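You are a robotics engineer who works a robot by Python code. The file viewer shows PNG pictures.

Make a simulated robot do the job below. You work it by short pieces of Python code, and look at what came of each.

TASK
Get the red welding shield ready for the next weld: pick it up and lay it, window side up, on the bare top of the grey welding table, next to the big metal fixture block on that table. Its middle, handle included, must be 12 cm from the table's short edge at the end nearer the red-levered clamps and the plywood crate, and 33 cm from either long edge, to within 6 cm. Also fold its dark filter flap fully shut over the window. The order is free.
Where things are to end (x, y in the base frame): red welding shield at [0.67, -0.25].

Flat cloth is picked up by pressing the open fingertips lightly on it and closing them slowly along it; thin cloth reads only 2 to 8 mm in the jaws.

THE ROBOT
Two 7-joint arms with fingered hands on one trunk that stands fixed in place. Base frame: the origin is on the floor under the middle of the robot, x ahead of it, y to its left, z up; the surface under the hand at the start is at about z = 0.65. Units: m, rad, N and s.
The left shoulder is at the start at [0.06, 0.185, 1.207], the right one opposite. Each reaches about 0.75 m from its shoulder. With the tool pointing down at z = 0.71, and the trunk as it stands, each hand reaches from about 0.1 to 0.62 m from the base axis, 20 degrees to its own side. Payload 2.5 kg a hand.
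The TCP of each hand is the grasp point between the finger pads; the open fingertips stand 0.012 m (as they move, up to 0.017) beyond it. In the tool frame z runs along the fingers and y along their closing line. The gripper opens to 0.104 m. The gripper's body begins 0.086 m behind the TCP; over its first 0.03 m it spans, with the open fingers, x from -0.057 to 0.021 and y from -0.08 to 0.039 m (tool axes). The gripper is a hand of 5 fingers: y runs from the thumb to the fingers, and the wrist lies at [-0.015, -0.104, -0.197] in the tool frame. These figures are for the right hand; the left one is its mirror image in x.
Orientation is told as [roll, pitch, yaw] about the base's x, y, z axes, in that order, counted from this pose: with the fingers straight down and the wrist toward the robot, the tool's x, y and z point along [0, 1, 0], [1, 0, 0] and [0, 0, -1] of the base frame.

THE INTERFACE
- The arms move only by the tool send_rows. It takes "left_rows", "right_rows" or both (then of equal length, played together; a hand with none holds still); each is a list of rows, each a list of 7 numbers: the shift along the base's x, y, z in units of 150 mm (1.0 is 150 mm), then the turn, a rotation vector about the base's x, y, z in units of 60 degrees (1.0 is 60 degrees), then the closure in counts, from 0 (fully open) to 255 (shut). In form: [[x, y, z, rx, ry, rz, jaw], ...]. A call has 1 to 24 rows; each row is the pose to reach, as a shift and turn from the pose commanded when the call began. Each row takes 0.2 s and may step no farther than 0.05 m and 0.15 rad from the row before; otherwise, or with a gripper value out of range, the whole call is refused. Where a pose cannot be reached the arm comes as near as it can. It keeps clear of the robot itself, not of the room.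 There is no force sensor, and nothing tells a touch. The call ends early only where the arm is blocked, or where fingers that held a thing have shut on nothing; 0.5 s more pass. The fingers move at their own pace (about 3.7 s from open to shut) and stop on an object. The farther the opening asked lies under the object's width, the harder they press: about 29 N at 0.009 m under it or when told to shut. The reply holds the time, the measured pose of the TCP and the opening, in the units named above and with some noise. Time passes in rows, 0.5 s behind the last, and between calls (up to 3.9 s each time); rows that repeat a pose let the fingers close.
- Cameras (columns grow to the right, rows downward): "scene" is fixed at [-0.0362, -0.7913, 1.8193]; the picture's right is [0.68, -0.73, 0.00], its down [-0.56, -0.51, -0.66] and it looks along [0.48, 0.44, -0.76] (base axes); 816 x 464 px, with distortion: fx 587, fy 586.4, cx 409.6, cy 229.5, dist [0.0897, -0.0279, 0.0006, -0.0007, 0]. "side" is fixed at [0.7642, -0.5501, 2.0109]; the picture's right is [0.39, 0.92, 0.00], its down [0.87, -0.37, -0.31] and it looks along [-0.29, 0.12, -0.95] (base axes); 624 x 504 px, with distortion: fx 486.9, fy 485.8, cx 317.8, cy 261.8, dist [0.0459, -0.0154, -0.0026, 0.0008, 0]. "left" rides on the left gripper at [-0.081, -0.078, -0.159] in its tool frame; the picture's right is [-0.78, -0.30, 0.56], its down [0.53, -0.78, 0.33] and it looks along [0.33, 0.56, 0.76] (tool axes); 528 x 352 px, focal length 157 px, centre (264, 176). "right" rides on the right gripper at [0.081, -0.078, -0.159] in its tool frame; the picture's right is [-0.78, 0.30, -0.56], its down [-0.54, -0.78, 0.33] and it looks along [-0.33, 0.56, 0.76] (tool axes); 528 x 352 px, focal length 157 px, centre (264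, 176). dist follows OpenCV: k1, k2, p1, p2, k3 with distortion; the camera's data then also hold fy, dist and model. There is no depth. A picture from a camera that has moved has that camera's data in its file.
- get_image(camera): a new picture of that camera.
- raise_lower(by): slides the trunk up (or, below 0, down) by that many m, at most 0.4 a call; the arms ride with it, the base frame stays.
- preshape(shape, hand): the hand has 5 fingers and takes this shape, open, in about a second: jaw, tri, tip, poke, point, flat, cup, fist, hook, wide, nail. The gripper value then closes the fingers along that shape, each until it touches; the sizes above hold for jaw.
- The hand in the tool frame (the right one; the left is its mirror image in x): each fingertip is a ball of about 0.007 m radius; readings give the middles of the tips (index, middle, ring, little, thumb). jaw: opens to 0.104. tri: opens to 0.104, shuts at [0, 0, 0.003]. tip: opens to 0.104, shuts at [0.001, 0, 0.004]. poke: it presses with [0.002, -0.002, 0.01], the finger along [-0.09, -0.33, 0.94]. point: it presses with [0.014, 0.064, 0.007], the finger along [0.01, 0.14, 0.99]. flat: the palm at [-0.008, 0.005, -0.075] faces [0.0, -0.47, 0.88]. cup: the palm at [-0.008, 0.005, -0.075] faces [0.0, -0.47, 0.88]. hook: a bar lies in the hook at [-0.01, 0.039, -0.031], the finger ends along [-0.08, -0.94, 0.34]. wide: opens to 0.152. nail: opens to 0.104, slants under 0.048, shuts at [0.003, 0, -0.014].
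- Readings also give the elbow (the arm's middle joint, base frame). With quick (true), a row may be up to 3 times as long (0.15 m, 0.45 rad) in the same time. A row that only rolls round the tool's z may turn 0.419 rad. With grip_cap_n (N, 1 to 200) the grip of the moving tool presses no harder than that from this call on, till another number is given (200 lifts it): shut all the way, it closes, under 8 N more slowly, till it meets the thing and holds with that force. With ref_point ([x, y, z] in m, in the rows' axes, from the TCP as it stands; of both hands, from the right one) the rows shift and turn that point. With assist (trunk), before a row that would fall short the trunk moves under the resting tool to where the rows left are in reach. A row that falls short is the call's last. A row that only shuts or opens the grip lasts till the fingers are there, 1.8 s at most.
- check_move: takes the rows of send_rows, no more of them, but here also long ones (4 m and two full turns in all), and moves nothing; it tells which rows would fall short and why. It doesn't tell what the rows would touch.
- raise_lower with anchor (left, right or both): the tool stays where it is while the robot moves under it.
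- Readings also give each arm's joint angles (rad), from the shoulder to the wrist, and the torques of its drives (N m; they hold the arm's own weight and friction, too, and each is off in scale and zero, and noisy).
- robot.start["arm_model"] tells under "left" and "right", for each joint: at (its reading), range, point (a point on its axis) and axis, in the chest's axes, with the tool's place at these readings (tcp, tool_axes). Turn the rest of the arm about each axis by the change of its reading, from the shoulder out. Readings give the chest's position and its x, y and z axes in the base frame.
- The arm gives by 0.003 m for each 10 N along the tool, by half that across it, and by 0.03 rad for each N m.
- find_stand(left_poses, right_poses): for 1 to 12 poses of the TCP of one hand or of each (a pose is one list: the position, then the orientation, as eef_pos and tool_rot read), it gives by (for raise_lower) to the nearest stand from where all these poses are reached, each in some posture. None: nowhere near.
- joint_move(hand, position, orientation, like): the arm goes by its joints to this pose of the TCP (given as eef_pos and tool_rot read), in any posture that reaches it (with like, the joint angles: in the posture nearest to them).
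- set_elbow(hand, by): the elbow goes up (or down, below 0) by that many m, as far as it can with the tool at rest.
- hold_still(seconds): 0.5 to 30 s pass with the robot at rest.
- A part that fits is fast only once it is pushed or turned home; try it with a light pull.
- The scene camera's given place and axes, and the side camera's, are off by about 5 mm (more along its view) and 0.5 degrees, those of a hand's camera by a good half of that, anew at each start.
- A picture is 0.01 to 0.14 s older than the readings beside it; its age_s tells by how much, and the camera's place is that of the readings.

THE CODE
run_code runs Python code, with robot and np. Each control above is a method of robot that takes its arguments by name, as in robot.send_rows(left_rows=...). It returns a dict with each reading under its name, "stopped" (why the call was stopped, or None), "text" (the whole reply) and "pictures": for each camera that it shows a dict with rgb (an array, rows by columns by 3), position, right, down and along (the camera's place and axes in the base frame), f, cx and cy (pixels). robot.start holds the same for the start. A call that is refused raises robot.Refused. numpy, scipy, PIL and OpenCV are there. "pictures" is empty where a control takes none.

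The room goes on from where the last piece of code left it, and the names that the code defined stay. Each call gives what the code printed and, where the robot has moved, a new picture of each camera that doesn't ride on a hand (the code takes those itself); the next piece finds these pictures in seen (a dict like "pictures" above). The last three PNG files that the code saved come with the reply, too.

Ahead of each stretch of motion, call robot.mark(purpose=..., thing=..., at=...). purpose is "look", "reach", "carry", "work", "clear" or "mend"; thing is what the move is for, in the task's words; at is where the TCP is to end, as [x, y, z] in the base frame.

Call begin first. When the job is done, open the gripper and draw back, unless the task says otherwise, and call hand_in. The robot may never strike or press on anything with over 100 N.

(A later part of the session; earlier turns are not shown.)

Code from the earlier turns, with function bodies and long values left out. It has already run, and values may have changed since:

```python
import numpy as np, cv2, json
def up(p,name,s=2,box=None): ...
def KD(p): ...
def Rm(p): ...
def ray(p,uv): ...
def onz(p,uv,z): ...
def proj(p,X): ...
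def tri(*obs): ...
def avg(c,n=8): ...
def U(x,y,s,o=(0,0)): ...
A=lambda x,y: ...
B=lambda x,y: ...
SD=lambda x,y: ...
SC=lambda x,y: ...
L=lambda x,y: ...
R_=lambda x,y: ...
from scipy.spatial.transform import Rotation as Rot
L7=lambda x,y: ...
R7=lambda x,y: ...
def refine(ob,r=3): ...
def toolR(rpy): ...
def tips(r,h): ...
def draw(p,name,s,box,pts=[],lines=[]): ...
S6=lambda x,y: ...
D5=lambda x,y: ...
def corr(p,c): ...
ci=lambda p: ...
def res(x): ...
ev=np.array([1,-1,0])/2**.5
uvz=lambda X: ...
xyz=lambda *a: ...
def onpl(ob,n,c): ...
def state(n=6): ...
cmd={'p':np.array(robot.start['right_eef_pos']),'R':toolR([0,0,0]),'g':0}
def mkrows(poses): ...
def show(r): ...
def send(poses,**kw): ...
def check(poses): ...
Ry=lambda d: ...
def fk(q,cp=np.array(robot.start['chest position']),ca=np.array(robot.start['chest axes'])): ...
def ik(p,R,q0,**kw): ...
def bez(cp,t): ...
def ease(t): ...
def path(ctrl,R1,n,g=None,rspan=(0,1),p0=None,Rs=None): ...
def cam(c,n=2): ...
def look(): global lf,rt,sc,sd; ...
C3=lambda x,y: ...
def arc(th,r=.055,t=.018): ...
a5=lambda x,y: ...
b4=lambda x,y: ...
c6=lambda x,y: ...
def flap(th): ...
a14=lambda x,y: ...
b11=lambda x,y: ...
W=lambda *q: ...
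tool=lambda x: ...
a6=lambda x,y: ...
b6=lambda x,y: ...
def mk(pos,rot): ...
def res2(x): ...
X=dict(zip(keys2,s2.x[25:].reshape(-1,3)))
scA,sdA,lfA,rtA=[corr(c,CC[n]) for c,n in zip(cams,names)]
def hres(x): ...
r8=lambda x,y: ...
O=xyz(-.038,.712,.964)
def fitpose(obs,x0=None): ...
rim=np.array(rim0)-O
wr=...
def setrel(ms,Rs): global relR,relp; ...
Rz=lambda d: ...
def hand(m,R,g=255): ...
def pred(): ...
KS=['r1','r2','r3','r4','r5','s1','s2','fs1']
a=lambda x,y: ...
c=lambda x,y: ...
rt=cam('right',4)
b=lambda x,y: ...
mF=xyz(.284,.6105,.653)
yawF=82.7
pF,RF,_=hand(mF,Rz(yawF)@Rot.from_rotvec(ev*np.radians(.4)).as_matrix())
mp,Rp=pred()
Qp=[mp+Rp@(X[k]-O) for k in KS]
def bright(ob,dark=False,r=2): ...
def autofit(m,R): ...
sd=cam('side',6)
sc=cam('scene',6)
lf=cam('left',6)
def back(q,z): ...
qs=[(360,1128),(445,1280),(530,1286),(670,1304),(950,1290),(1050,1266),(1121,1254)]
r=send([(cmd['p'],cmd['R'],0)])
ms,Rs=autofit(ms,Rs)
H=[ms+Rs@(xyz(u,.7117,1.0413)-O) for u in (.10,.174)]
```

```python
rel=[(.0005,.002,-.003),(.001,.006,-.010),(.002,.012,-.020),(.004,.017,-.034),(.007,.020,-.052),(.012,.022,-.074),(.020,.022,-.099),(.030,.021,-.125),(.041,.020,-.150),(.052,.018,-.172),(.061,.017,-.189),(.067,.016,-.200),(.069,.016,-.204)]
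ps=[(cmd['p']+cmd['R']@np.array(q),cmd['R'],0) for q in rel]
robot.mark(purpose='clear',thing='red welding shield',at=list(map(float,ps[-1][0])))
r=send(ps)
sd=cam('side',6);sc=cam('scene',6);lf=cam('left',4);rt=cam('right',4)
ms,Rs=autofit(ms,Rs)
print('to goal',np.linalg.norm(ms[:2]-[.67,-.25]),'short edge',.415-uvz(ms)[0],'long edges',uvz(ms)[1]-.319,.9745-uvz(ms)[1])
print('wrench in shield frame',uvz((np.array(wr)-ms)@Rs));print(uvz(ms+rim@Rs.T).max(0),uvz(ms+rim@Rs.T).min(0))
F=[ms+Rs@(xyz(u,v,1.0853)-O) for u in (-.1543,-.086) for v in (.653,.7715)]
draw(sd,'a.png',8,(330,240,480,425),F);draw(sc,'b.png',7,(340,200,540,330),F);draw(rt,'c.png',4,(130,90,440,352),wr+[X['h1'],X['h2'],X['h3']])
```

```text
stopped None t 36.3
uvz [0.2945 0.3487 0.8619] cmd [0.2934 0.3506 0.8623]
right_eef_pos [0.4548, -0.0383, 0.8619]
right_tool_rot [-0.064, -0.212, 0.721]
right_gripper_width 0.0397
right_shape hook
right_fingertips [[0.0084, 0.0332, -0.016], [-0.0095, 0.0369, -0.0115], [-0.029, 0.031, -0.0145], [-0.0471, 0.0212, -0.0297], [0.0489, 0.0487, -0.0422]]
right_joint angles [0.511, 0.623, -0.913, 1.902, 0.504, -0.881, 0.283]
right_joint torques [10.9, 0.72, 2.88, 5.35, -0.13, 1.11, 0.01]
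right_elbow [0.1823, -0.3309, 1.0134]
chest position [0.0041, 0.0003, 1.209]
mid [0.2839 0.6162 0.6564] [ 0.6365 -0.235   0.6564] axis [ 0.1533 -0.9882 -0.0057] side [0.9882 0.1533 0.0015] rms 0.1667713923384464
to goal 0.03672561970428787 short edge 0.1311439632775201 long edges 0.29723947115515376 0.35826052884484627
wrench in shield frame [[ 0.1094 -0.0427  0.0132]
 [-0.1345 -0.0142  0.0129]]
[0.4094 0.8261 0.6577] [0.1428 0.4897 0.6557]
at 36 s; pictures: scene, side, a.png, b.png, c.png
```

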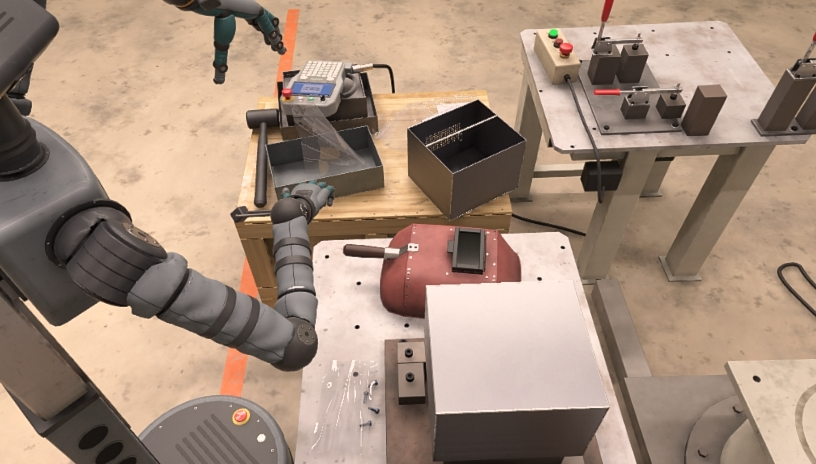

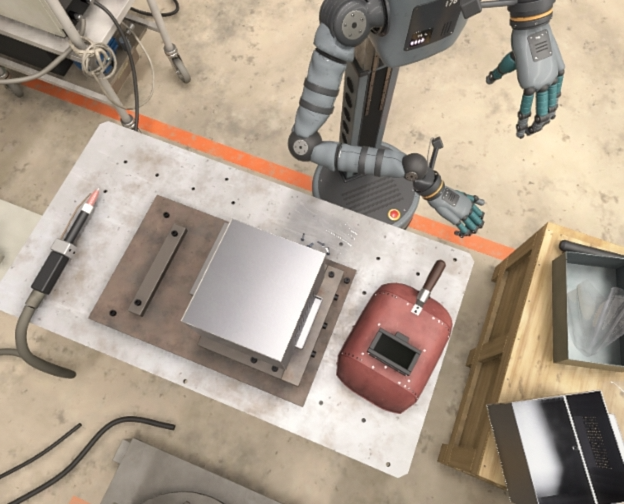

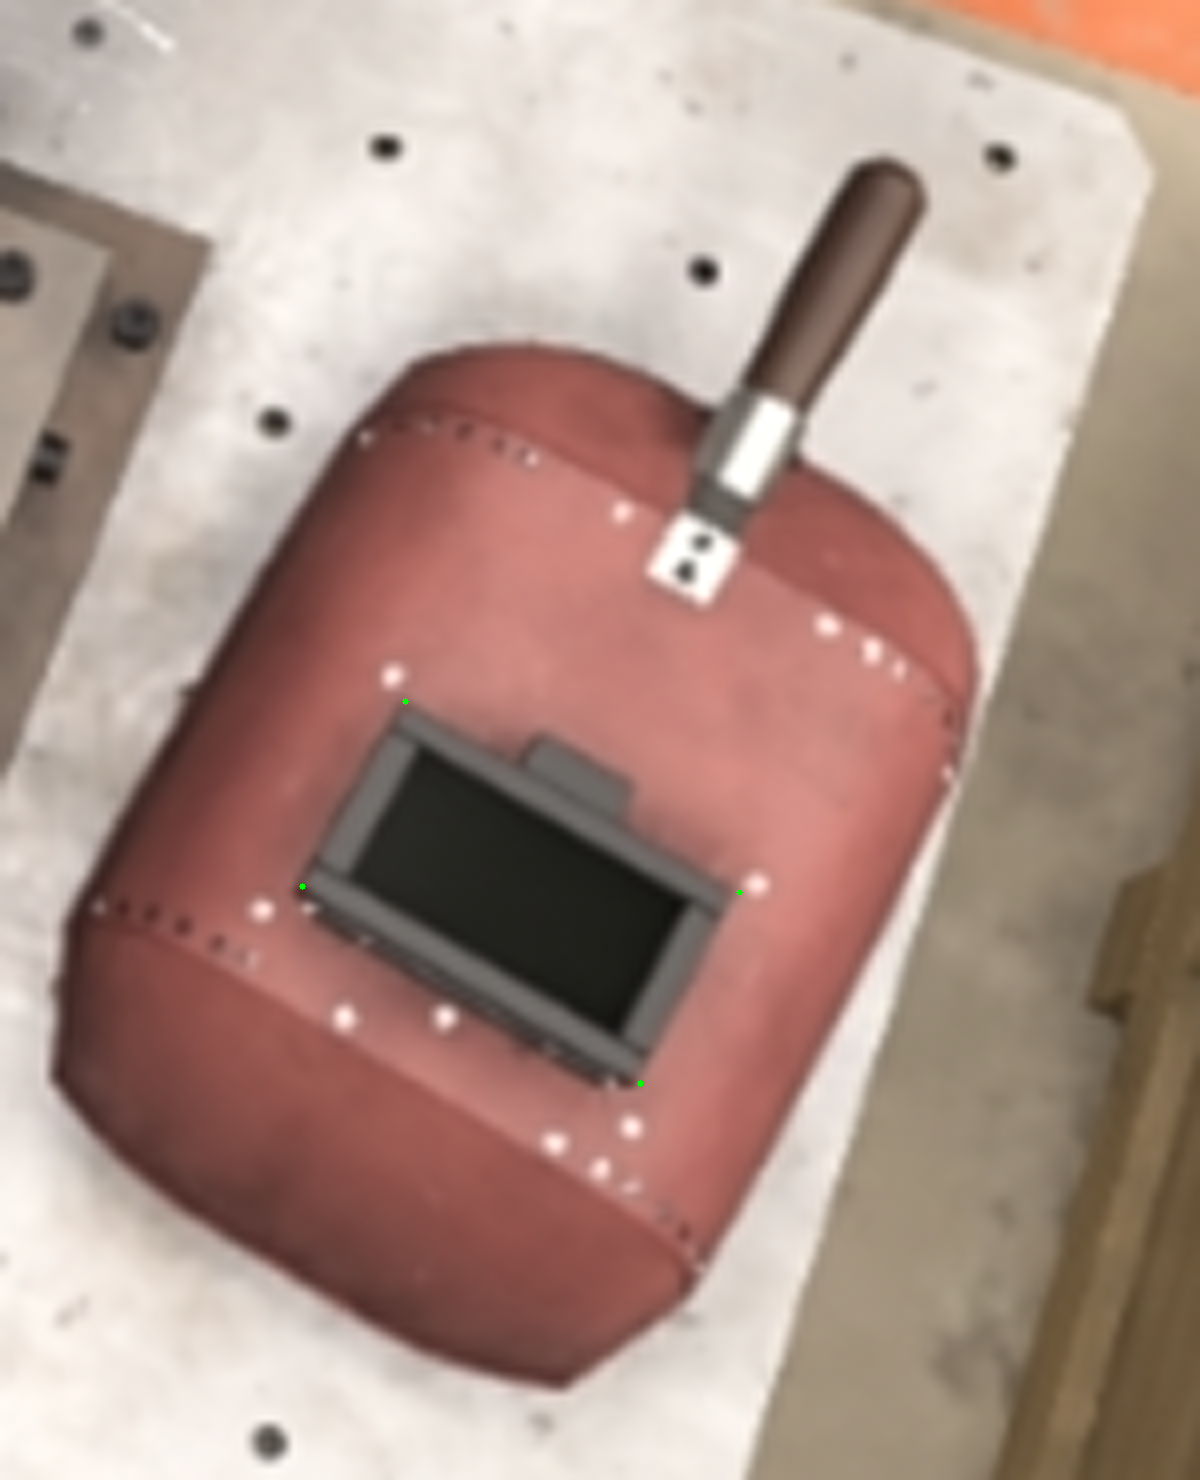

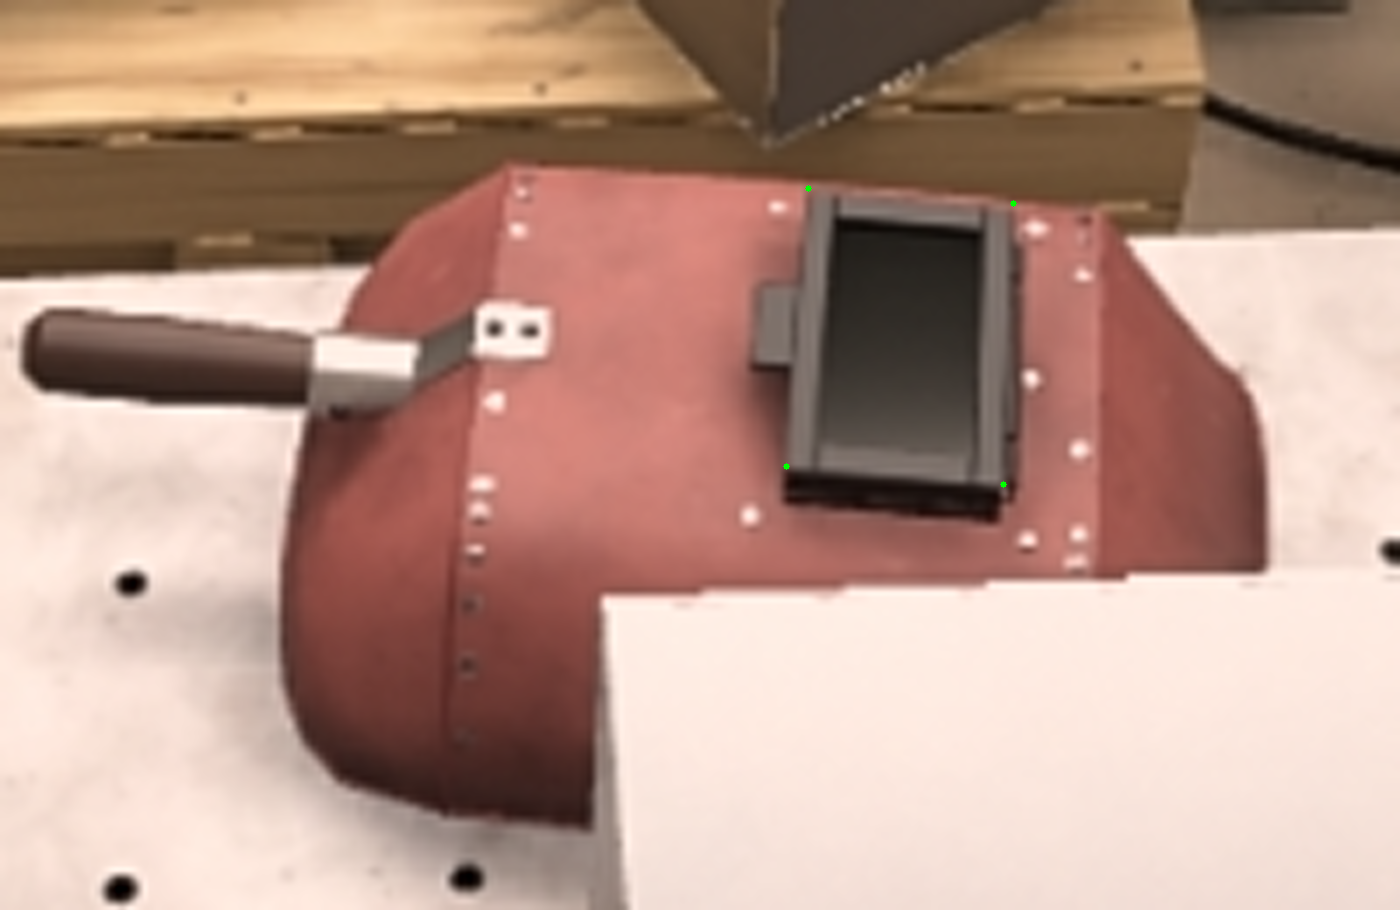

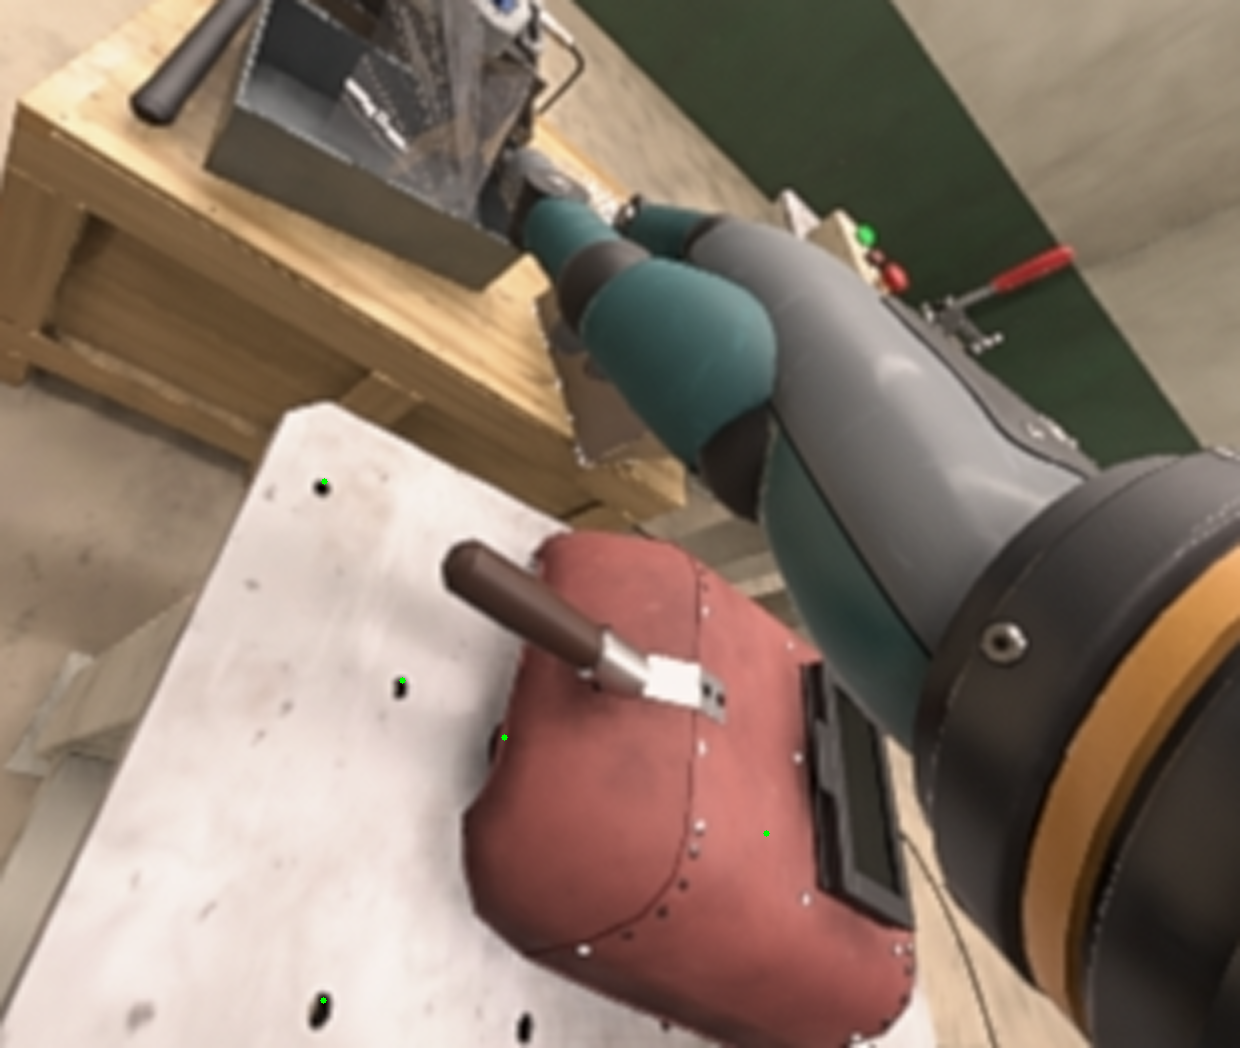

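Request:
hand_in()

```text
Handed in.
```

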